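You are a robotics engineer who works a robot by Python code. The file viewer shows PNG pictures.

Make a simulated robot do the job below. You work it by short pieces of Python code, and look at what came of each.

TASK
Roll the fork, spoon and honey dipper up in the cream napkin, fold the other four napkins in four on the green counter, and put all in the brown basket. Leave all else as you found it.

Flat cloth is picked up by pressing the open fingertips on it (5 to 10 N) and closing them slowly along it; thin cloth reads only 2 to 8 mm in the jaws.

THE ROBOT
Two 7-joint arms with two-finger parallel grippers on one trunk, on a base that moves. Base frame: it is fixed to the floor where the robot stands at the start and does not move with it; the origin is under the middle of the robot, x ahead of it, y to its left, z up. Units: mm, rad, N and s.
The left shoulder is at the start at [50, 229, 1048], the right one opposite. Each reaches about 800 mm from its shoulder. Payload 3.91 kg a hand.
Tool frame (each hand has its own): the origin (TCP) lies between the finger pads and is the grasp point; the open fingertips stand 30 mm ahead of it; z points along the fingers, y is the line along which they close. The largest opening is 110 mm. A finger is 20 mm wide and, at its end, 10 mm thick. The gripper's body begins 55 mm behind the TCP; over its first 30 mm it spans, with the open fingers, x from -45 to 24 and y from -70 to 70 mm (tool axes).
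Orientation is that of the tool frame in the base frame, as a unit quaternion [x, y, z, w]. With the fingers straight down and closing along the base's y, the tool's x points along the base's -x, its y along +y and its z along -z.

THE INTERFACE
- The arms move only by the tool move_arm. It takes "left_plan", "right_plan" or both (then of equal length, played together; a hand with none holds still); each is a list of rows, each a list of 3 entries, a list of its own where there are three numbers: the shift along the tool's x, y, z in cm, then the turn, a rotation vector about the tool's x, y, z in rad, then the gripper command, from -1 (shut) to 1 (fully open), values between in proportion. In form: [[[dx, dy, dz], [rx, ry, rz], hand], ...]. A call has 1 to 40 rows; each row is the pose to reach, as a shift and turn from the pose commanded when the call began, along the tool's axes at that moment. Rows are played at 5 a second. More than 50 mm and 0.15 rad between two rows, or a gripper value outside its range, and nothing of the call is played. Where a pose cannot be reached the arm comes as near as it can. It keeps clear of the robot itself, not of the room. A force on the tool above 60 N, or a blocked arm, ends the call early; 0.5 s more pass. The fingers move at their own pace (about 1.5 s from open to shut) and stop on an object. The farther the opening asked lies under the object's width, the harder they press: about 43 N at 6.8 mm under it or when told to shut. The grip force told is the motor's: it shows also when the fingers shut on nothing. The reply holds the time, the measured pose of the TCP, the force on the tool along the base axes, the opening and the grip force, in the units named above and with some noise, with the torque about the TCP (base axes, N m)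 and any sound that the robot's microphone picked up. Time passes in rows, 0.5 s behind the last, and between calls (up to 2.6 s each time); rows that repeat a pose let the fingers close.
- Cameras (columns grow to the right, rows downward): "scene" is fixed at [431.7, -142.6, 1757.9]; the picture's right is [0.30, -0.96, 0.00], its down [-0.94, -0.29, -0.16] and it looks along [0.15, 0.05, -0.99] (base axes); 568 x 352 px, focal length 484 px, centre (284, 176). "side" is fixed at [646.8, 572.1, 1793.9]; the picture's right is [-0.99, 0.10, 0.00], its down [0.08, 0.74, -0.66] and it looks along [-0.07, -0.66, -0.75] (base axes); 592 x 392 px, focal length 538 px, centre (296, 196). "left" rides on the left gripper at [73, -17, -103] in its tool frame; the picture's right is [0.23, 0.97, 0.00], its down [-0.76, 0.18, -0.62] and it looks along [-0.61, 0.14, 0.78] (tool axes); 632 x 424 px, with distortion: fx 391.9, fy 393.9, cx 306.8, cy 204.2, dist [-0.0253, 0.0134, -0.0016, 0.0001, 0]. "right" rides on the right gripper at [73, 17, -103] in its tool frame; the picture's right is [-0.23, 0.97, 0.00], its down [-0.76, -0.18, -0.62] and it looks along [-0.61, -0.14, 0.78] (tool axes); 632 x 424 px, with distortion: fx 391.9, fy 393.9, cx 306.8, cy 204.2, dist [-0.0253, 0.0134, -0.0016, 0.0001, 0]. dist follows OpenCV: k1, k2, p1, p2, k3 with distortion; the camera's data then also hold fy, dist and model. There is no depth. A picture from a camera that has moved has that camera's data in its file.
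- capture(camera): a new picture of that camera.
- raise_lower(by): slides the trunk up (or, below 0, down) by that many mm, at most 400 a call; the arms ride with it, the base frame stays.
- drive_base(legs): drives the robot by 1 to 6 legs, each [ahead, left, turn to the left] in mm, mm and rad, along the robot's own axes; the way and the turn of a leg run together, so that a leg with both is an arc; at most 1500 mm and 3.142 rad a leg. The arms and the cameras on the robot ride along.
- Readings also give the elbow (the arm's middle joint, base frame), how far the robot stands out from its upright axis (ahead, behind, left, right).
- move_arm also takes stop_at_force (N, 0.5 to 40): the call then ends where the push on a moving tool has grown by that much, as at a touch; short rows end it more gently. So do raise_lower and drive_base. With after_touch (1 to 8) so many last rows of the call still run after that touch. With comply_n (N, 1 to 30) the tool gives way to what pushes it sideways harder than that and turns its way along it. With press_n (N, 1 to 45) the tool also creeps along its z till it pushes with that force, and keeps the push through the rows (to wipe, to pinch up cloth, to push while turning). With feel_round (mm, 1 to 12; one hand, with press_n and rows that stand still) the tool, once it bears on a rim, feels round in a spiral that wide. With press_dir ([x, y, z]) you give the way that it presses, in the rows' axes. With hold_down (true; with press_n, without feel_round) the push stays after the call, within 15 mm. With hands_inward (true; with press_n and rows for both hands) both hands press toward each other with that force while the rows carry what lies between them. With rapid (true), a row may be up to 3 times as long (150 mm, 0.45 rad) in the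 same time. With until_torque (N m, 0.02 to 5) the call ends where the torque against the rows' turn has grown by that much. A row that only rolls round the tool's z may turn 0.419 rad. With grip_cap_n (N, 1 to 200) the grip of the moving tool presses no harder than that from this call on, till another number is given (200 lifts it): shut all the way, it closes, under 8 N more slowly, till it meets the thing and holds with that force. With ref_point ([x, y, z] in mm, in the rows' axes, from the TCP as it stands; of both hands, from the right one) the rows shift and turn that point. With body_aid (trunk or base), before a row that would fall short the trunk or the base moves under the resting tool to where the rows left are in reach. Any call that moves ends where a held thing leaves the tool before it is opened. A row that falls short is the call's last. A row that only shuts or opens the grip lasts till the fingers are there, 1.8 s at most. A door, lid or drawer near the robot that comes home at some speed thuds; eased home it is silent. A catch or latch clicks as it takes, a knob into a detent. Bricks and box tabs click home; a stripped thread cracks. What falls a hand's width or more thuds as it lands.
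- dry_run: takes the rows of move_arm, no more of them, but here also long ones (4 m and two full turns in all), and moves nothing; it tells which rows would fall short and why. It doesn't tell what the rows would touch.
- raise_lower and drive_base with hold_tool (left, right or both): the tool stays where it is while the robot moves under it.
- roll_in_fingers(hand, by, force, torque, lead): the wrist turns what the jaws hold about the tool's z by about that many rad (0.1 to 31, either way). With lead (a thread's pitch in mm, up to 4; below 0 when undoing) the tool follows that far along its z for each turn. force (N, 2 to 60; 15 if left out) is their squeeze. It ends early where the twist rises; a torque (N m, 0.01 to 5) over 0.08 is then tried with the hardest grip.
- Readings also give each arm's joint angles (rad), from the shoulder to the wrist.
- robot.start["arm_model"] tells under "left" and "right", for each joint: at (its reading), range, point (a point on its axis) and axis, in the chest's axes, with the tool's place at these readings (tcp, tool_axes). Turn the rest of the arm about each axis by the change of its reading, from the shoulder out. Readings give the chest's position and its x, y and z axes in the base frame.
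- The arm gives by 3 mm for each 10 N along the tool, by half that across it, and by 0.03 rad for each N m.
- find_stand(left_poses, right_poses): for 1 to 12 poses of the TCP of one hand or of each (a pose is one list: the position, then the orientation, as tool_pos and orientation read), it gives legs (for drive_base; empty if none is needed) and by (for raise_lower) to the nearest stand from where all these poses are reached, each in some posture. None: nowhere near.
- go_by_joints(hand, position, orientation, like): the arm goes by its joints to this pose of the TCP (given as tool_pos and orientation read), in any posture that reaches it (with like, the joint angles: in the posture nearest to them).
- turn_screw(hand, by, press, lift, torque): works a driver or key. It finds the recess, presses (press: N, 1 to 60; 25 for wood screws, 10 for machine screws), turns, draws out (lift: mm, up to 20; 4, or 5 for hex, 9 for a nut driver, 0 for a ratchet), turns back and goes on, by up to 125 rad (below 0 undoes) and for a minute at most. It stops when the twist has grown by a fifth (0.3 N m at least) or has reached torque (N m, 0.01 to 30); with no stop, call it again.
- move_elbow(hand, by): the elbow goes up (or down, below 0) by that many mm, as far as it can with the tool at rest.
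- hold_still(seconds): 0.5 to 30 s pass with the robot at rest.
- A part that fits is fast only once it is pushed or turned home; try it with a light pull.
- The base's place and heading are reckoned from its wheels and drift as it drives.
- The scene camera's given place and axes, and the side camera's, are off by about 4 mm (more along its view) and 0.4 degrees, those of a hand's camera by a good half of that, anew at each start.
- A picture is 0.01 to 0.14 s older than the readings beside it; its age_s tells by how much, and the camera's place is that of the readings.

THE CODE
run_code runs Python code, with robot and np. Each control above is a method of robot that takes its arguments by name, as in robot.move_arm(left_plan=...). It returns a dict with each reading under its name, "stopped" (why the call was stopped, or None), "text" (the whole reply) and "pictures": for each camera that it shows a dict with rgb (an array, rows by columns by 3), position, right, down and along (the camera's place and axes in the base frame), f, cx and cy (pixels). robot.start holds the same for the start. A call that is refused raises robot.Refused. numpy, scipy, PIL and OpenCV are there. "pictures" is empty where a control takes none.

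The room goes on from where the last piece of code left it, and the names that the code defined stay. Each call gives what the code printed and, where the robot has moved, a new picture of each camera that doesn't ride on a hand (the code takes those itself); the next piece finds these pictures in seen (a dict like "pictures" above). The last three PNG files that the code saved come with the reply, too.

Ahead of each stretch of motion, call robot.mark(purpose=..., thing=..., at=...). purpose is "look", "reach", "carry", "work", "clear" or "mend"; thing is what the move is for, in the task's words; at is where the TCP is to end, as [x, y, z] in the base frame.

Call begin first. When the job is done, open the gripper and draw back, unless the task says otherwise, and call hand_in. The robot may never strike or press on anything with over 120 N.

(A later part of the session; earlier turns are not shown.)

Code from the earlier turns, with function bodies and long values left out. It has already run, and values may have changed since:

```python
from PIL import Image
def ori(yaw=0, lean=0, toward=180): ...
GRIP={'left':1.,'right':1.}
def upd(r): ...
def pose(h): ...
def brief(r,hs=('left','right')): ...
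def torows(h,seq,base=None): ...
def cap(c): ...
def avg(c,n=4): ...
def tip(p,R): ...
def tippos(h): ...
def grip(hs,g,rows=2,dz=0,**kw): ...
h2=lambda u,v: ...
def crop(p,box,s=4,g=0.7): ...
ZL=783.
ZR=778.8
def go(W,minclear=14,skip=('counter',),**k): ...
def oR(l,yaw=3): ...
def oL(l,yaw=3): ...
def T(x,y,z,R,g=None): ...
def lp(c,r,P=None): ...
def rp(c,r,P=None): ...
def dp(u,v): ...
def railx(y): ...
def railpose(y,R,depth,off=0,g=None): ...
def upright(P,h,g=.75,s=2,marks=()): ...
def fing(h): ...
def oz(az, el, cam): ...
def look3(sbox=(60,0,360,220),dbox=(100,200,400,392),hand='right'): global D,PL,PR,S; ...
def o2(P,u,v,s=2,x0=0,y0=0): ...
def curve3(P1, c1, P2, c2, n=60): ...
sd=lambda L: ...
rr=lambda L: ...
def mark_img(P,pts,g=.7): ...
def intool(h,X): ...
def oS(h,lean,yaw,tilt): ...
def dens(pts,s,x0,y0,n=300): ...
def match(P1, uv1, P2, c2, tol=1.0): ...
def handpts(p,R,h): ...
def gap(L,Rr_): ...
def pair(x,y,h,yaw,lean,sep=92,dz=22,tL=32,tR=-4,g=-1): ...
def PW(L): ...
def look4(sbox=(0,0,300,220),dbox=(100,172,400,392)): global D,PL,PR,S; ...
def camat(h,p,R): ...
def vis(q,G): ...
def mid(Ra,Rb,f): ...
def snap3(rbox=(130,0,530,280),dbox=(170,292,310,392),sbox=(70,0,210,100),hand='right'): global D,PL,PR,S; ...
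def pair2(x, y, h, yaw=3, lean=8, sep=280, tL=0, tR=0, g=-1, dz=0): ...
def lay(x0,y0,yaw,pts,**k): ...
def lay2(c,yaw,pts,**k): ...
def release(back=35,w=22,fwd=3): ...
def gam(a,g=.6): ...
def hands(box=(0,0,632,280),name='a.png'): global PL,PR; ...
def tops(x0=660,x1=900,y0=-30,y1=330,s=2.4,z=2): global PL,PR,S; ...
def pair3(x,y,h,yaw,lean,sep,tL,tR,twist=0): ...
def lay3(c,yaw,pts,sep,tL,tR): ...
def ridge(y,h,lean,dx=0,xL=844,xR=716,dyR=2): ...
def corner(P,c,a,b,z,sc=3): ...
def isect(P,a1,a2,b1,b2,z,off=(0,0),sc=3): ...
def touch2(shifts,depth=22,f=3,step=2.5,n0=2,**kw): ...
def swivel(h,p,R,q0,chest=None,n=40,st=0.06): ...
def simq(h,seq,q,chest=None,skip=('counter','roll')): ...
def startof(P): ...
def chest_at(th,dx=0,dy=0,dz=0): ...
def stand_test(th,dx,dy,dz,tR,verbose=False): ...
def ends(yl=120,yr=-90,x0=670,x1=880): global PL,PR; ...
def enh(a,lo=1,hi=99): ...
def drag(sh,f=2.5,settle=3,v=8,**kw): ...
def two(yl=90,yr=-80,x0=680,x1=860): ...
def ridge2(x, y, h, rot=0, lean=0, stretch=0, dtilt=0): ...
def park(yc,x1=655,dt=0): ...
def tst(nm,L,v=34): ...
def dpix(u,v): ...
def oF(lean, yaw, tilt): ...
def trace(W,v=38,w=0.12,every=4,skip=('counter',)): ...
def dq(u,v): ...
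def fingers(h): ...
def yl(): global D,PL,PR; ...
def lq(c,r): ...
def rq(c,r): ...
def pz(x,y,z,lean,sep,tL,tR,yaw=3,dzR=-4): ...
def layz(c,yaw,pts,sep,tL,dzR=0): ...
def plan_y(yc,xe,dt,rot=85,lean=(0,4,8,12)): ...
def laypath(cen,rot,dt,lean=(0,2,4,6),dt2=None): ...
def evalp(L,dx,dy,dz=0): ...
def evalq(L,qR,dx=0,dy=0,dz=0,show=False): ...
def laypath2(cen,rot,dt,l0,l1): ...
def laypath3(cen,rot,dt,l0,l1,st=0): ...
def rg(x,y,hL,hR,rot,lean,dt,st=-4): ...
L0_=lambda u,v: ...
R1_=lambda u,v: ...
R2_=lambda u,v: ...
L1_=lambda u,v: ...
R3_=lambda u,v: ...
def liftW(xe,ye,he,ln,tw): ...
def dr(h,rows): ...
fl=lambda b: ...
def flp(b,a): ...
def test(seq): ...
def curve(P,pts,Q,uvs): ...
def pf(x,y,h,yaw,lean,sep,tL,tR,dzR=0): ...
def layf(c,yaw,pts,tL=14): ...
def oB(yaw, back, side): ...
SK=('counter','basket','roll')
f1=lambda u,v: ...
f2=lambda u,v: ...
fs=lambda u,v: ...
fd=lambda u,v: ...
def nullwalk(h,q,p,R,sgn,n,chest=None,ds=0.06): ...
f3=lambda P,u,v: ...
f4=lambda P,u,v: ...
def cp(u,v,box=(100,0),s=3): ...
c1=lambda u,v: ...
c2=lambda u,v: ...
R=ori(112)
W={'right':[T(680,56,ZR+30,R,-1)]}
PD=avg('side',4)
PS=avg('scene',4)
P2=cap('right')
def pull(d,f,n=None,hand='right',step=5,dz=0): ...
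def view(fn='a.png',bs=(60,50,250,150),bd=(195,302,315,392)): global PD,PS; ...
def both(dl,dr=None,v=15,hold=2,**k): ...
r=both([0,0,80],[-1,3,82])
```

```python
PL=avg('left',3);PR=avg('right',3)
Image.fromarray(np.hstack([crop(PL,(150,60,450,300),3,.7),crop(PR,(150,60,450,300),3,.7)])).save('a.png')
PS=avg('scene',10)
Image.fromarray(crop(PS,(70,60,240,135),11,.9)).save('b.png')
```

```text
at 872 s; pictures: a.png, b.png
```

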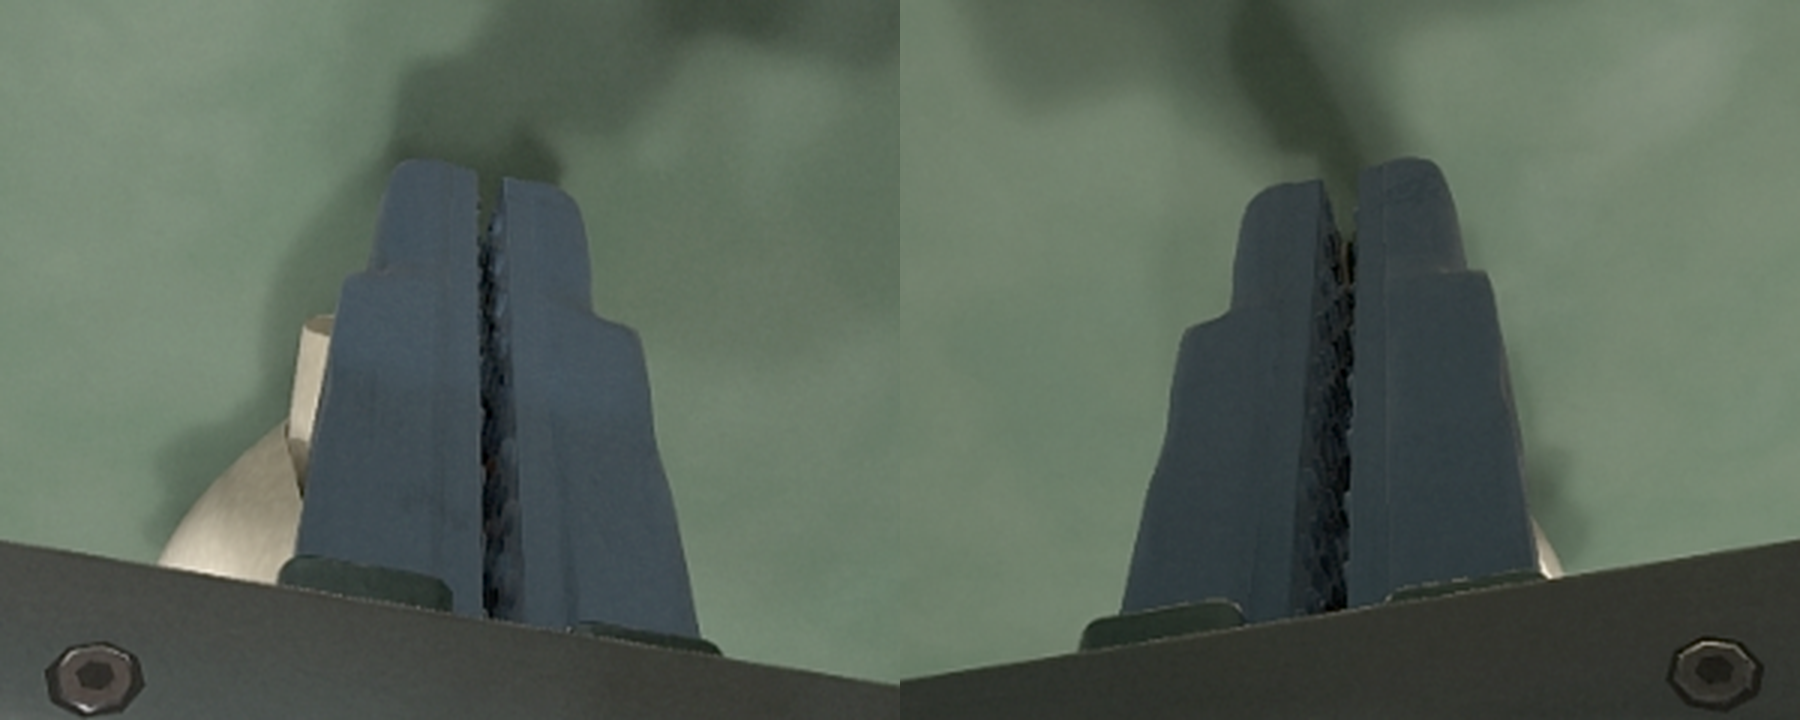

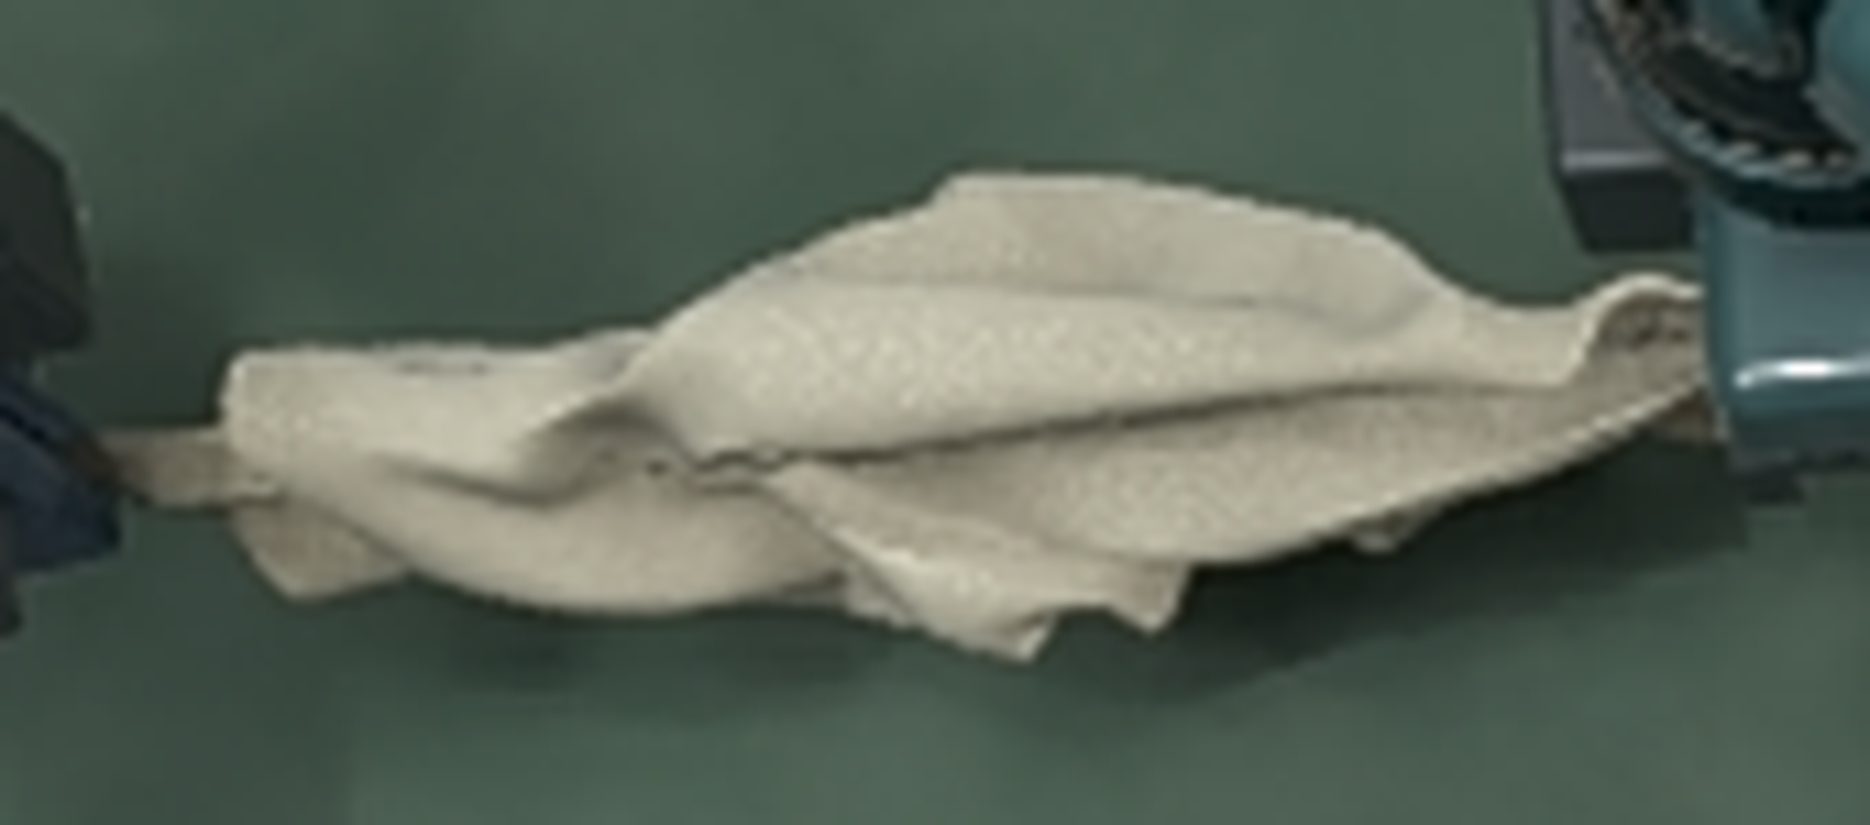

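```python
robot.mark(purpose='mend',thing='cream napkin',at=[710,-25,ZR+95])
r=both([0,0,-45],hold=0,quiet=True)
r=pull(60,8,step=3)
view(bd=(185,282,315,392))
```

```text
tips [584. 308. 843.] [695.  12. 843.] 315.5
t 875.9 stopped stopped in row 8 (right hand): the force on the tool changed by as much as was asked; the commanded pose now lies on the row's line, as far along as the tool got
  left [584.7 304.1 874. ] z [ 0.01 -0.03 -1.  ] F [1.3, -3.3, 0.2] open 1.6 gf 43.0 el [ 439.  562. 1141.] q [ 1.35  0.74 -1.75  1.94  1.3  -1.3   0.1 ] (130, 'roll', 'hand')
  right [699.9   1.2 873.1] z [-0.01  0.   -1.  ] F [-1.0, 3.6, 0.7] open 3.1 gf 17.9 el [ 522. -240. 1036.] q [ 0.9   0.57 -1.04  1.62  1.03 -1.7  -0.97] (60, 'frame', 'upper')
  * right joints allow a turn about the tool's z of [4.189, -2.094]
  * stops so far 1
  * stopped in row 8 (right hand) the force on the tool changed by as much as was asked; the commanded pose now lies on the row's line, as far along as the tool got
dist 323.0
at 876 s; pictures: scene, side, a.png
```

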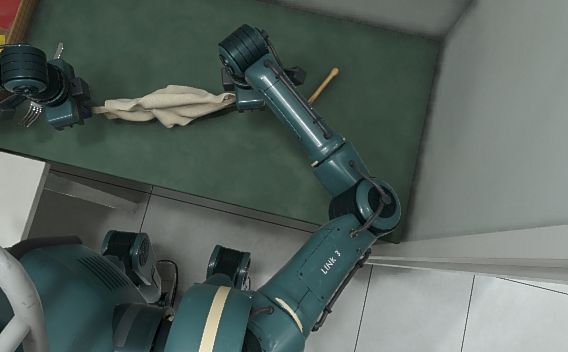

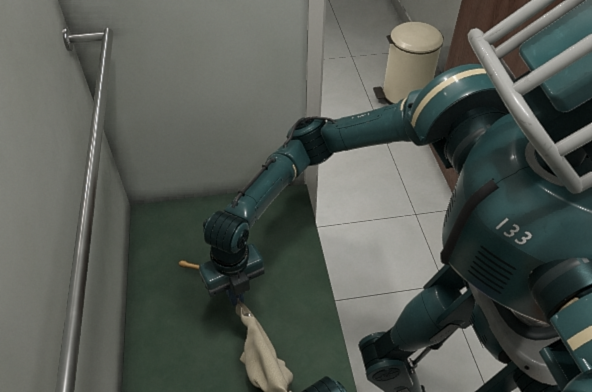

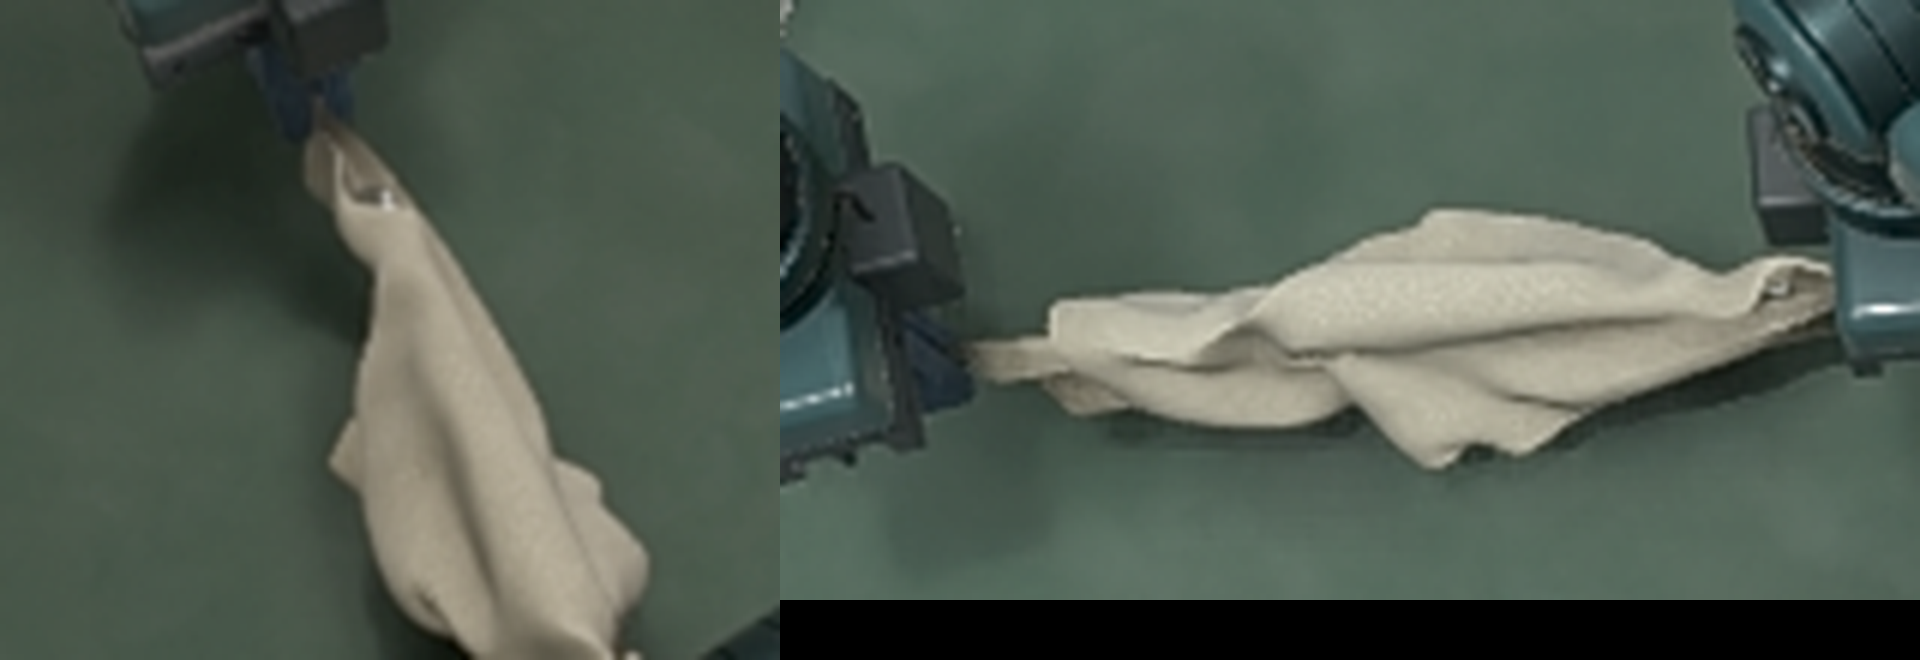

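```python
a=tippos('right')-tippos('left');a[2]=0;a/=np.linalg.norm(a)
r=both(-a*7,a*7,v=2.5,hold=3)
view(bd=(185,282,315,392))
```

```text
t 878.0 stopped None
  left [583.  309.3 874.5] z [ 0.01 -0.03 -1.  ] F [3.2, -8.7, 0.1] open 1.6 gf 42.7 el [ 434.  567. 1142.] q [ 1.35  0.76 -1.75  1.95  1.3  -1.29  0.08] (133, 'roll', 'hand')
  right [700.8  -2.6 873. ] z [-0.01  0.01 -1.  ] F [-3.0, 9.1, 0.8] open 3.1 gf 18.7 el [ 520. -243. 1036.] q [ 0.89  0.58 -1.04  1.62  1.03 -1.69 -0.98] (57, 'frame', 'upper')
  * left_mean force [3.25, -8.76, 0.04]
  * right_mean force [-2.98, 9.13, 0.76]
  * left joints allow a turn about the tool's z of [3.142, -2.967]
  * right joints allow a turn about the tool's z of [4.189, -2.094]
  * stops so far 1
tips [583. 308. 845.] [701.  -2. 843.] 331.8
at 878 s; pictures: scene, side, a.png
```

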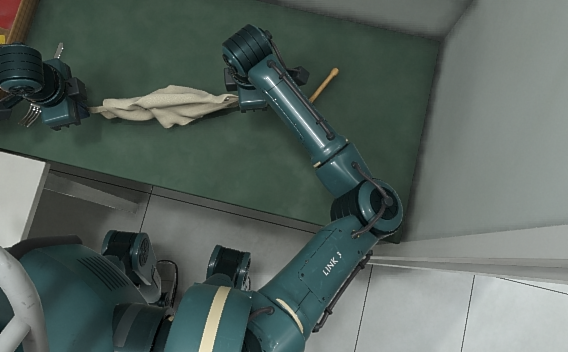

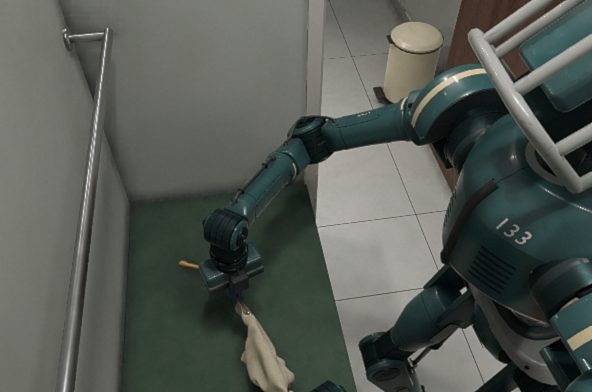

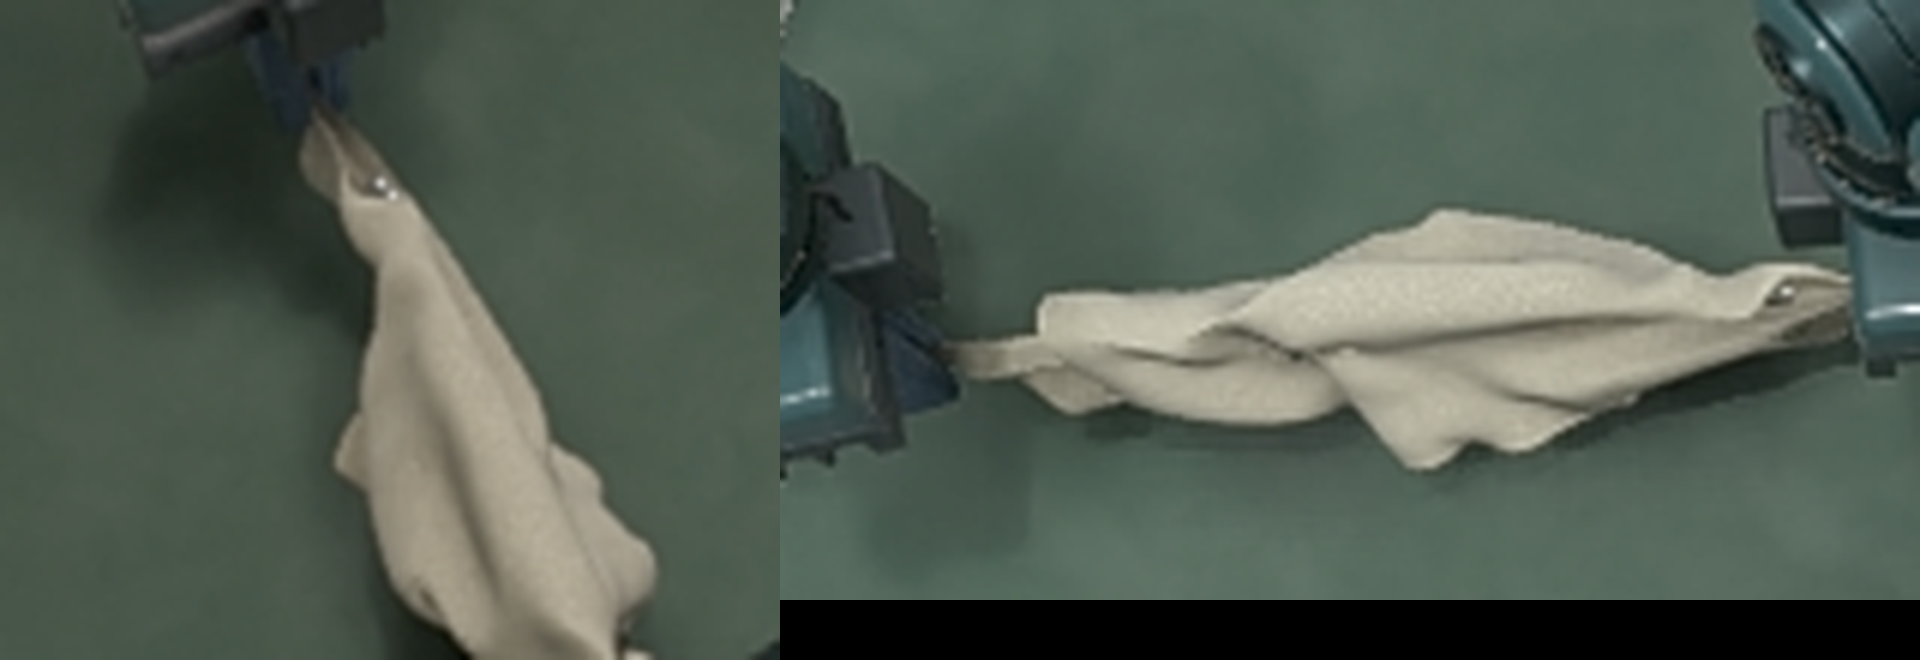

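```python
r=both(-a*9,a*9,v=2.5,hold=3)
view(bd=(185,282,315,392))
```

```text
t 880.2 stopped None
  left [580.4 316.3 874.8] z [ 0.02 -0.04 -1.  ] F [4.1, -11.0, 0.0] open 1.6 gf 42.8 el [ 428.  572. 1143.] q [ 1.35  0.79 -1.75  1.96  1.3  -1.28  0.07] (133, 'basket', 'hand')
  right [703.7 -10.4 873. ] z [-0.01  0.02 -1.  ] F [-3.7, 11.3, 0.9] open 3.1 gf 18.5 el [ 518. -248. 1038.] q [ 0.89  0.6  -1.03  1.61  1.04 -1.68 -1.  ] (52, 'part', 'upper')
  * left_mean force [4.17, -11.08, 0.03]
  * right_mean force [-3.83, 11.38, 0.86]
  * left joints allow a turn about the tool's z of [3.142, -2.967]
  * right joints allow a turn about the tool's z of [4.363, -2.094]
  * stops so far 1
tips [581. 315. 845.] [703. -10. 843.] 347.4
at 880 s; pictures: scene, side, a.png
```

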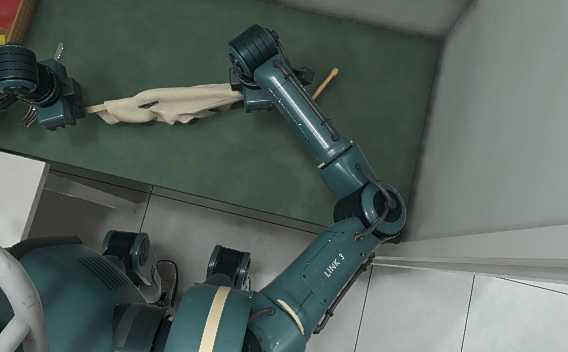

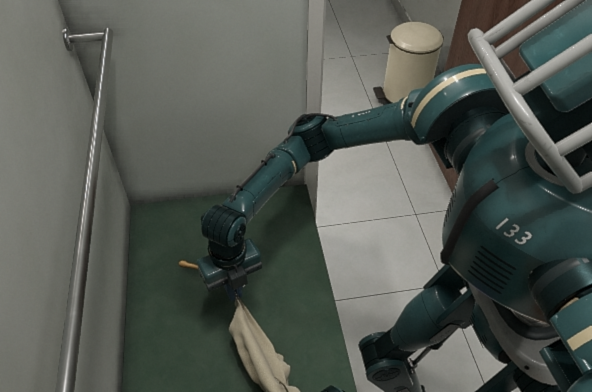

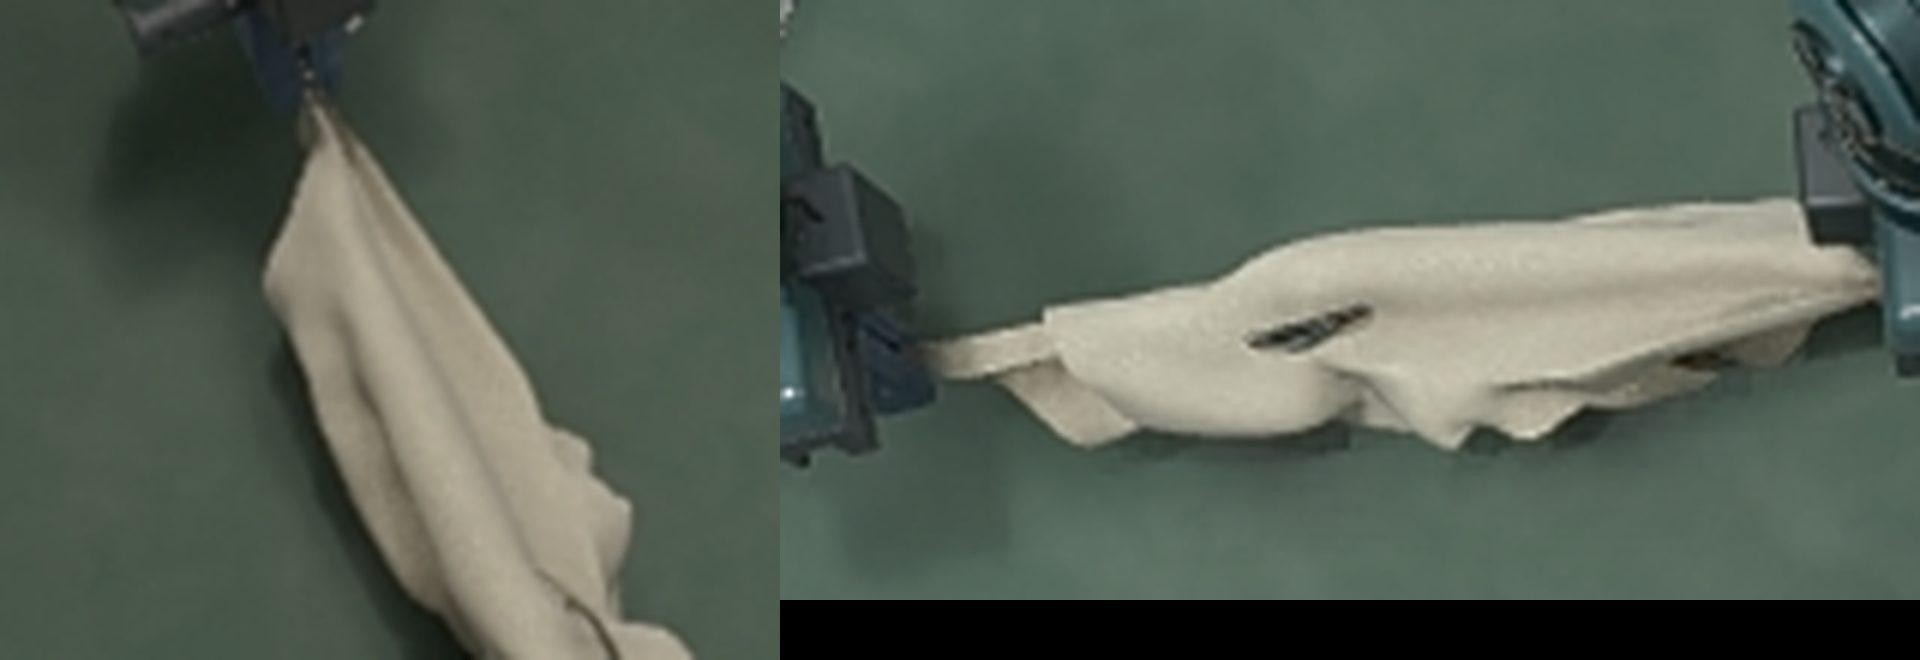

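```python
r=both(-a*8,a*8,v=2.5,hold=3)
view(bd=(185,282,315,392))
```

```text
t 882.0 stopped None
  left [577.7 321.9 875.1] z [ 0.02 -0.04 -1.  ] F [5.9, -15.4, 0.0] open 1.6 gf 43.0 el [ 422.  577. 1143.] q [ 1.35  0.81 -1.75  1.98  1.3  -1.28  0.06] (128, 'basket', 'hand')
  right [705.4 -15.6 873.1] z [-0.01  0.02 -1.  ] F [-5.4, 15.7, 0.9] open 3.1 gf 18.4 el [ 517. -251. 1039.] q [ 0.89  0.61 -1.02  1.61  1.05 -1.67 -1.02] (49, 'frame', 'upper')
  * left_mean force [5.84, -15.32, 0.02]
  * right_mean force [-5.39, 15.73, 0.85]
  * left joints allow a turn about the tool's z of [3.142, -2.967]
  * right joints allow a turn about the tool's z of [4.363, -2.094]
  * stops so far 1
tips [578. 321. 845.] [705. -15. 843.] 358.6
at 882 s; pictures: scene, side, a.png
```

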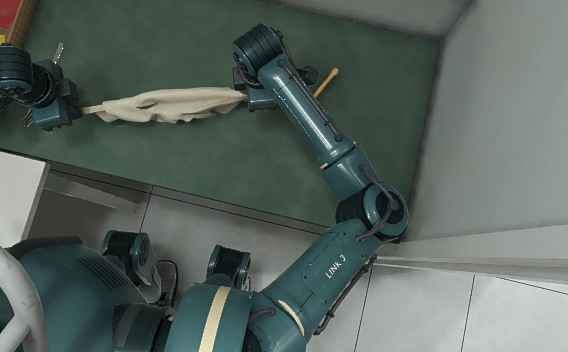

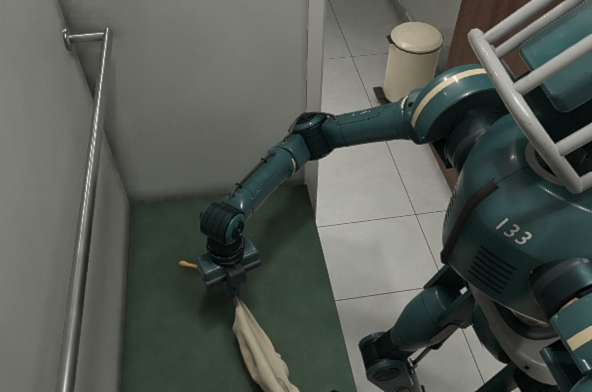

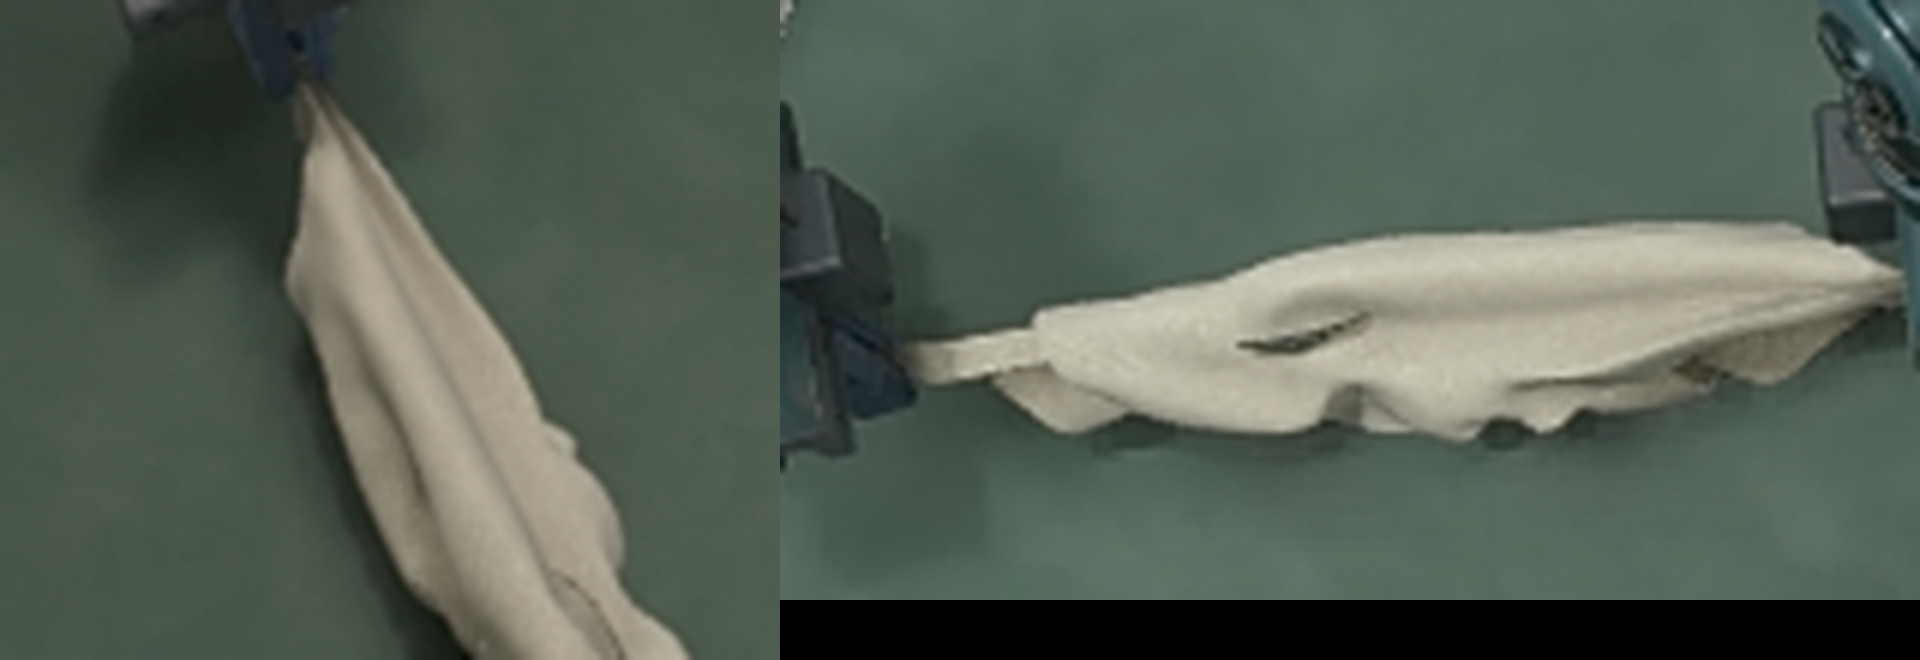

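```python
robot.mark(purpose='mend',thing='cream napkin',at=[690,25,ZR+95])
r=both(a*35,-a*40,v=10,hold=3)
view(bd=(185,282,315,392))
```

```text
t 883.9 stopped None
  left [588.8 295.4 873.1] z [ 0.01 -0.03 -1.  ] F [0.1, -0.2, 0.1] open 1.6 gf 42.3 el [ 445.  555. 1137.] q [ 1.34  0.71 -1.74  1.92  1.3  -1.31  0.11] (125, 'roll', 'hand')
  right [694.4  14.8 872.4] z [-0.  0. -1.] F [0.3, 0.5, 1.1] open 3.1 gf 18.6 el [ 524. -231. 1033.] q [ 0.9   0.54 -1.05  1.62  1.01 -1.71 -0.94] (69, 'frame', 'upper')
  * left_mean force [0.08, -0.21, 0.19]
  * right_mean force [0.26, 0.47, 0.98]
  * left joints allow a turn about the tool's z of [3.142, -2.967]
  * right joints allow a turn about the tool's z of [4.189, -2.094]
  * stops so far 1
tips [589. 295. 843.] [694.  15. 842.] 298.9
at 884 s; pictures: scene, side, a.png
```

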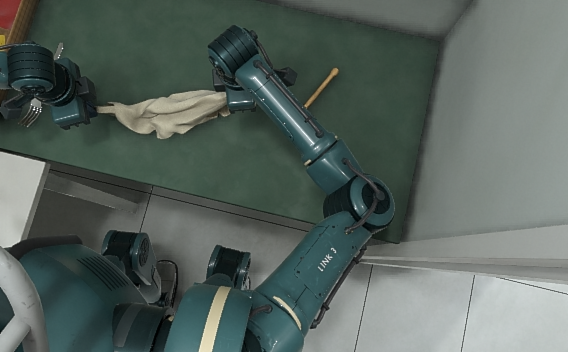

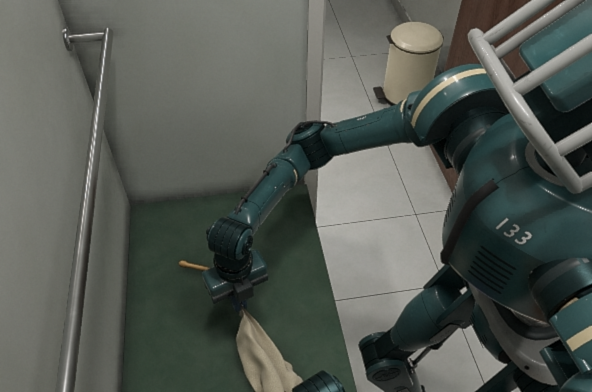

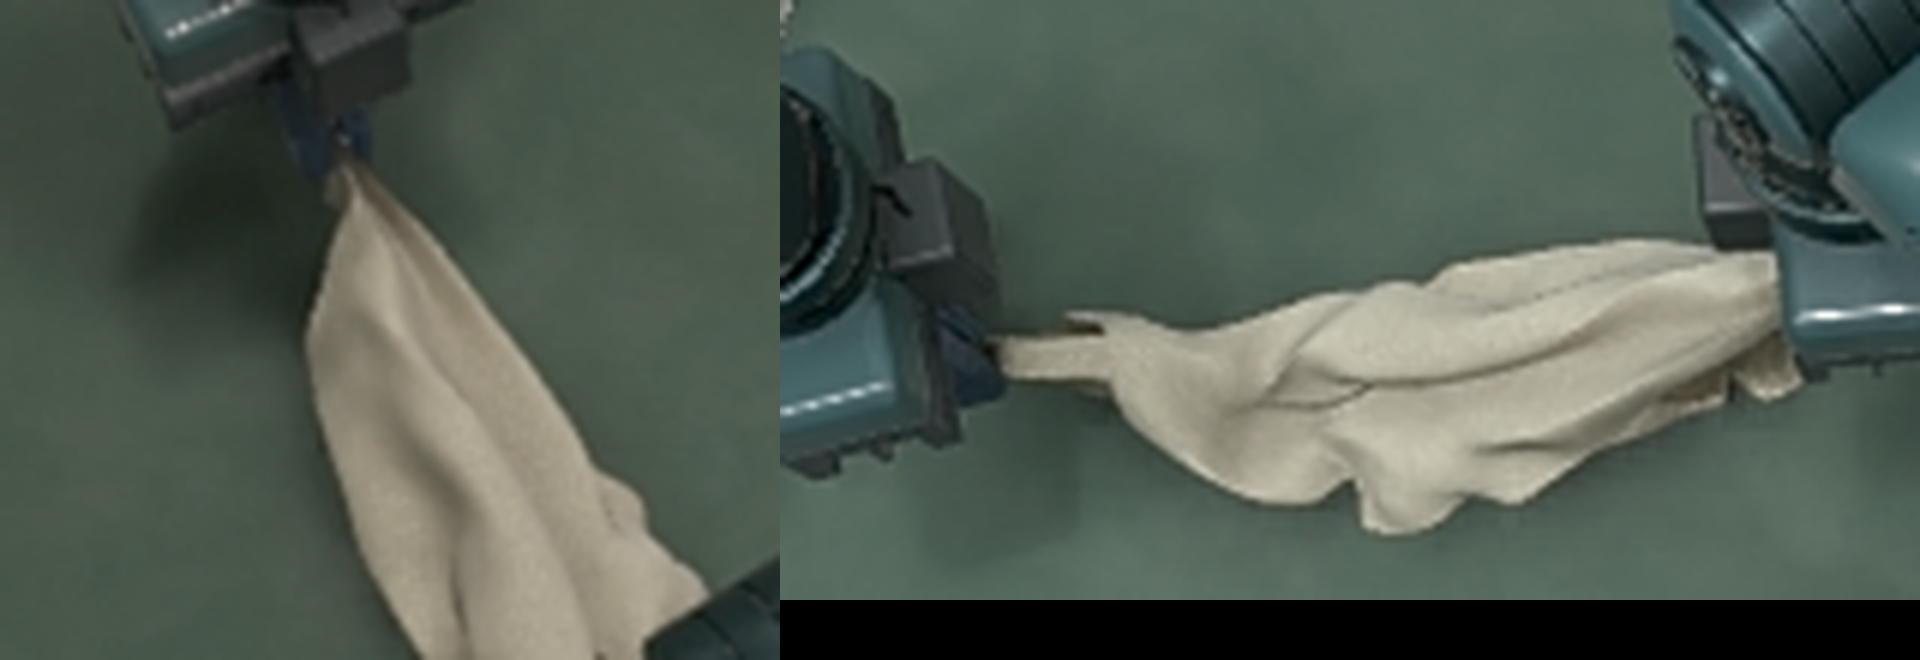

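```python
R=ori(112,25,290)
W={'right':[T(690,35,ZR+125,ori(112,12,290),-1),T(672,85,ZR+185,R,-1)],'left':[T(588,297,ZL+45,oB(32,0,0),-1),T(586,300,ZL+30,oB(32,0,0),-1)]}
trace(W,v=18,skip=SK)
robot.mark(purpose='mend',thing='cream napkin',at=W['right'][-1][0].tolist())
r=go(W,v=18,skip=SK,hold=2)
view(bd=(185,282,315,392));PR=avg('right',3)
Image.fromarray(crop(PR,(100,0,560,300),3,.7)).save('b.png')
```

```text
right 3 0 [ 0.92  0.56 -0.92  1.67  1.19 -1.73 -0.95] [ 527. -238. 1043.] (61, 'part', 'upper')
    right 7 0 [ 0.94  0.53 -0.82  1.69  1.35 -1.74 -0.89] [ 534. -228. 1045.] (71, 'part', 'upper')
    right 9 0 [ 0.94  0.5  -0.79  1.7   1.39 -1.73 -0.87] [ 536. -222. 1045.] (77, 'part', 'upper')
  worst (61, 'part', 'upper', 3)
    left 3 0 [ 1.32  0.69 -1.76  1.89  1.27 -1.31  0.12] [ 448.  550. 1132.] (162, 'white', 'hand')
    left 7 0 [ 1.3   0.69 -1.77  1.87  1.25 -1.29  0.12] [ 447.  550. 1126.] (150, 'white', 'hand')
    left 9 0 [ 1.3   0.69 -1.77  1.87  1.25 -1.28  0.11] [ 446.  550. 1124.] (147, 'white', 'hand')
  worst (147, 'white', 'hand', 9)
every row is in reach
gap 174.7
t 886.4 stopped None
  right [676.4  73.7 991.2] z [-0.14  0.4  -0.91] F [-0.1, 1.1, 1.2] open 3.1 gf 18.6 el [ 536. -221. 1044.] q [ 0.94  0.5  -0.79  1.7   1.38 -1.74 -0.87] (78, 'frame', 'upper')
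  left [585.5 299.7 843.1] z [ 0. -0. -1.] F [0.1, -0.5, 0.7] open 1.6 gf 43.8 el [ 445.  551. 1123.] q [ 1.29  0.69 -1.77  1.87  1.24 -1.28  0.11] (98, 'roll', 'hand')
  * left_mean force [0.03, -0.49, 0.52]
  * right_mean force [-0.06, 1.39, 1.31]
  * left joints allow a turn about the tool's z of [3.142, -2.967]
  * right joints allow a turn about the tool's z of [3.84, -2.094]
  * stops so far 1
at 887 s; pictures: scene, side, a.png, b.png
```

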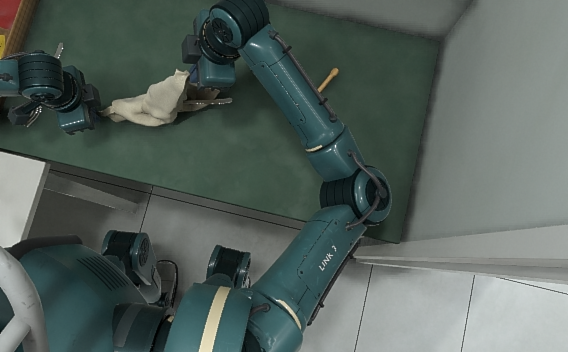

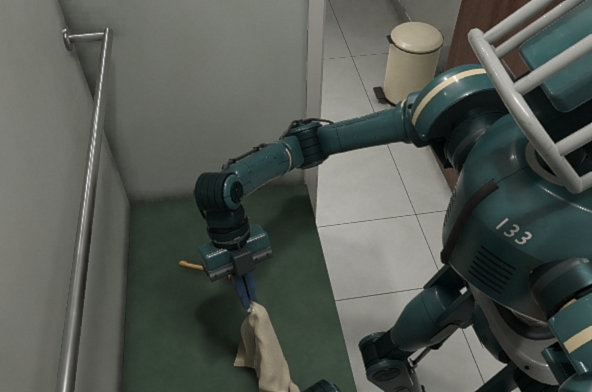

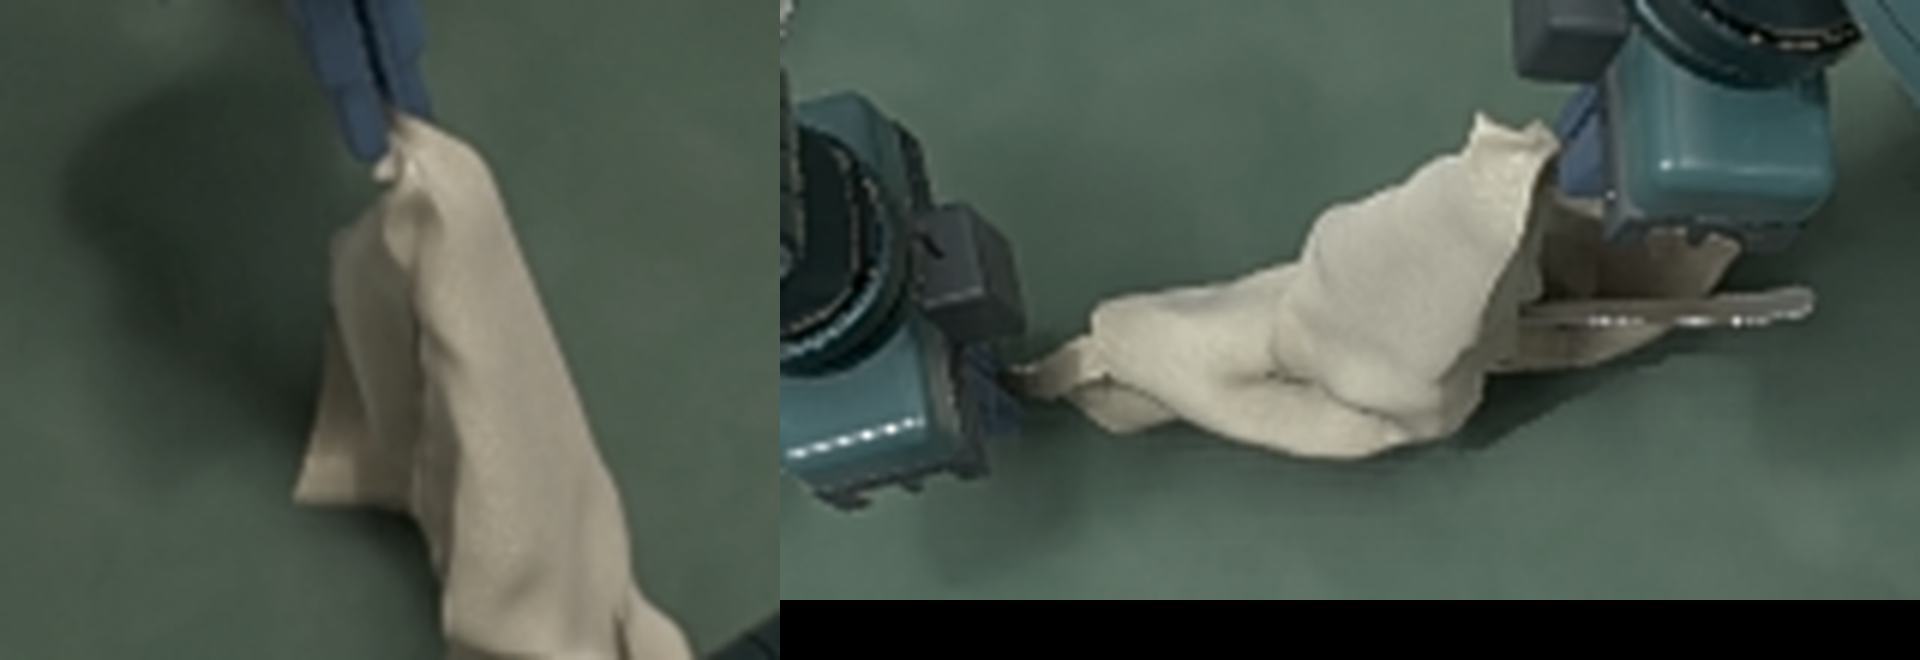

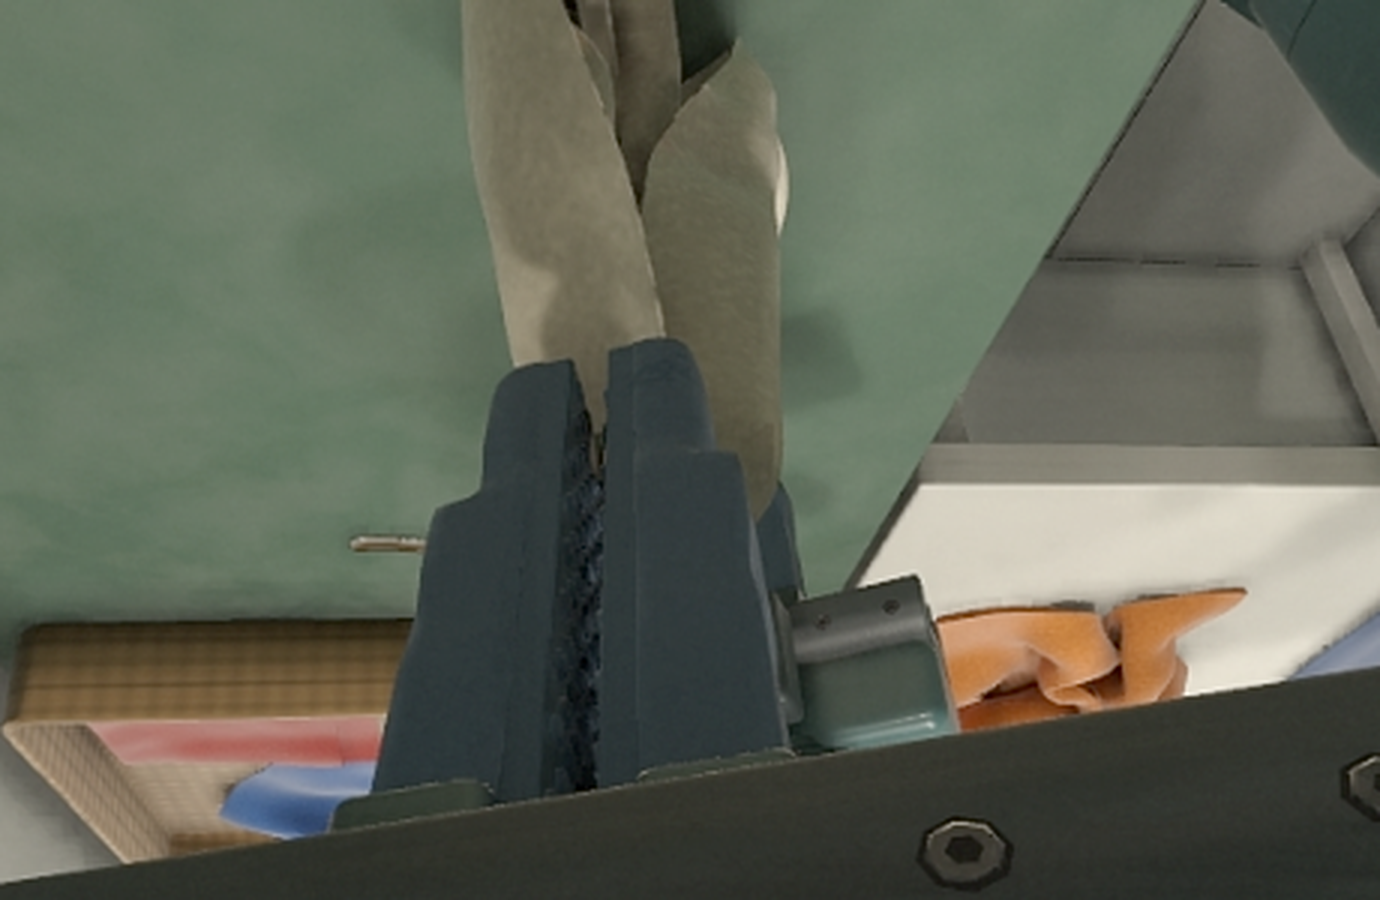

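```python
W={'right':[T(705,150,ZR+185,ori(112,22,290),-1),T(755,225,ZR+110,ori(112,20,280),-1),T(775,255,ZR+40,ori(112,18,270),-1)]}
trace(W,v=20,skip=SK)
robot.mark(purpose='mend',thing='cream napkin',at=W['right'][-1][0].tolist())
print(gap((*pose('left'),-1),W['right'][-1]))
r=go(W,v=20,skip=SK,hold=1)
view(bd=(185,282,315,392),bs=(60,30,250,150))
```

```text
right 3 0 [ 1.06  0.3  -0.88  1.46  1.29 -1.72 -0.88] [ 563. -157. 1061.] (117, 'rail', 'fore')
    right 7 0 [ 1.11  0.12 -0.96  1.15  1.18 -1.58 -0.99] [ 569.  -99. 1068.] (104, 'back', 'hand')
    right 11 0 [ 1.11 -0.06 -1.03  0.79  1.1  -1.38 -1.14] [ 561.  -43. 1069.] (81, 'back', 'hand')
    right 14 0 [ 1.11 -0.18 -1.05  0.54  1.07 -1.25 -1.24] [ 551.   -8. 1072.] (74, 'back', 'hand')
  worst (74, 'back', 'hand', 14)
every row is in reach
60.1
t 890.4 stopped None
  right [774.3 245.5 846.5] z [-0.    0.31 -0.95] F [0.0, 1.2, 1.6] open 3.1 gf 18.1 el [ 550.   -8. 1071.] q [ 1.11 -0.18 -1.03  0.55  1.06 -1.26 -1.25] (75, 'back', 'hand')
  * right joints allow a turn about the tool's z of [4.363, -1.745]
  * stops so far 1
at 891 s; pictures: scene, side, a.png
```

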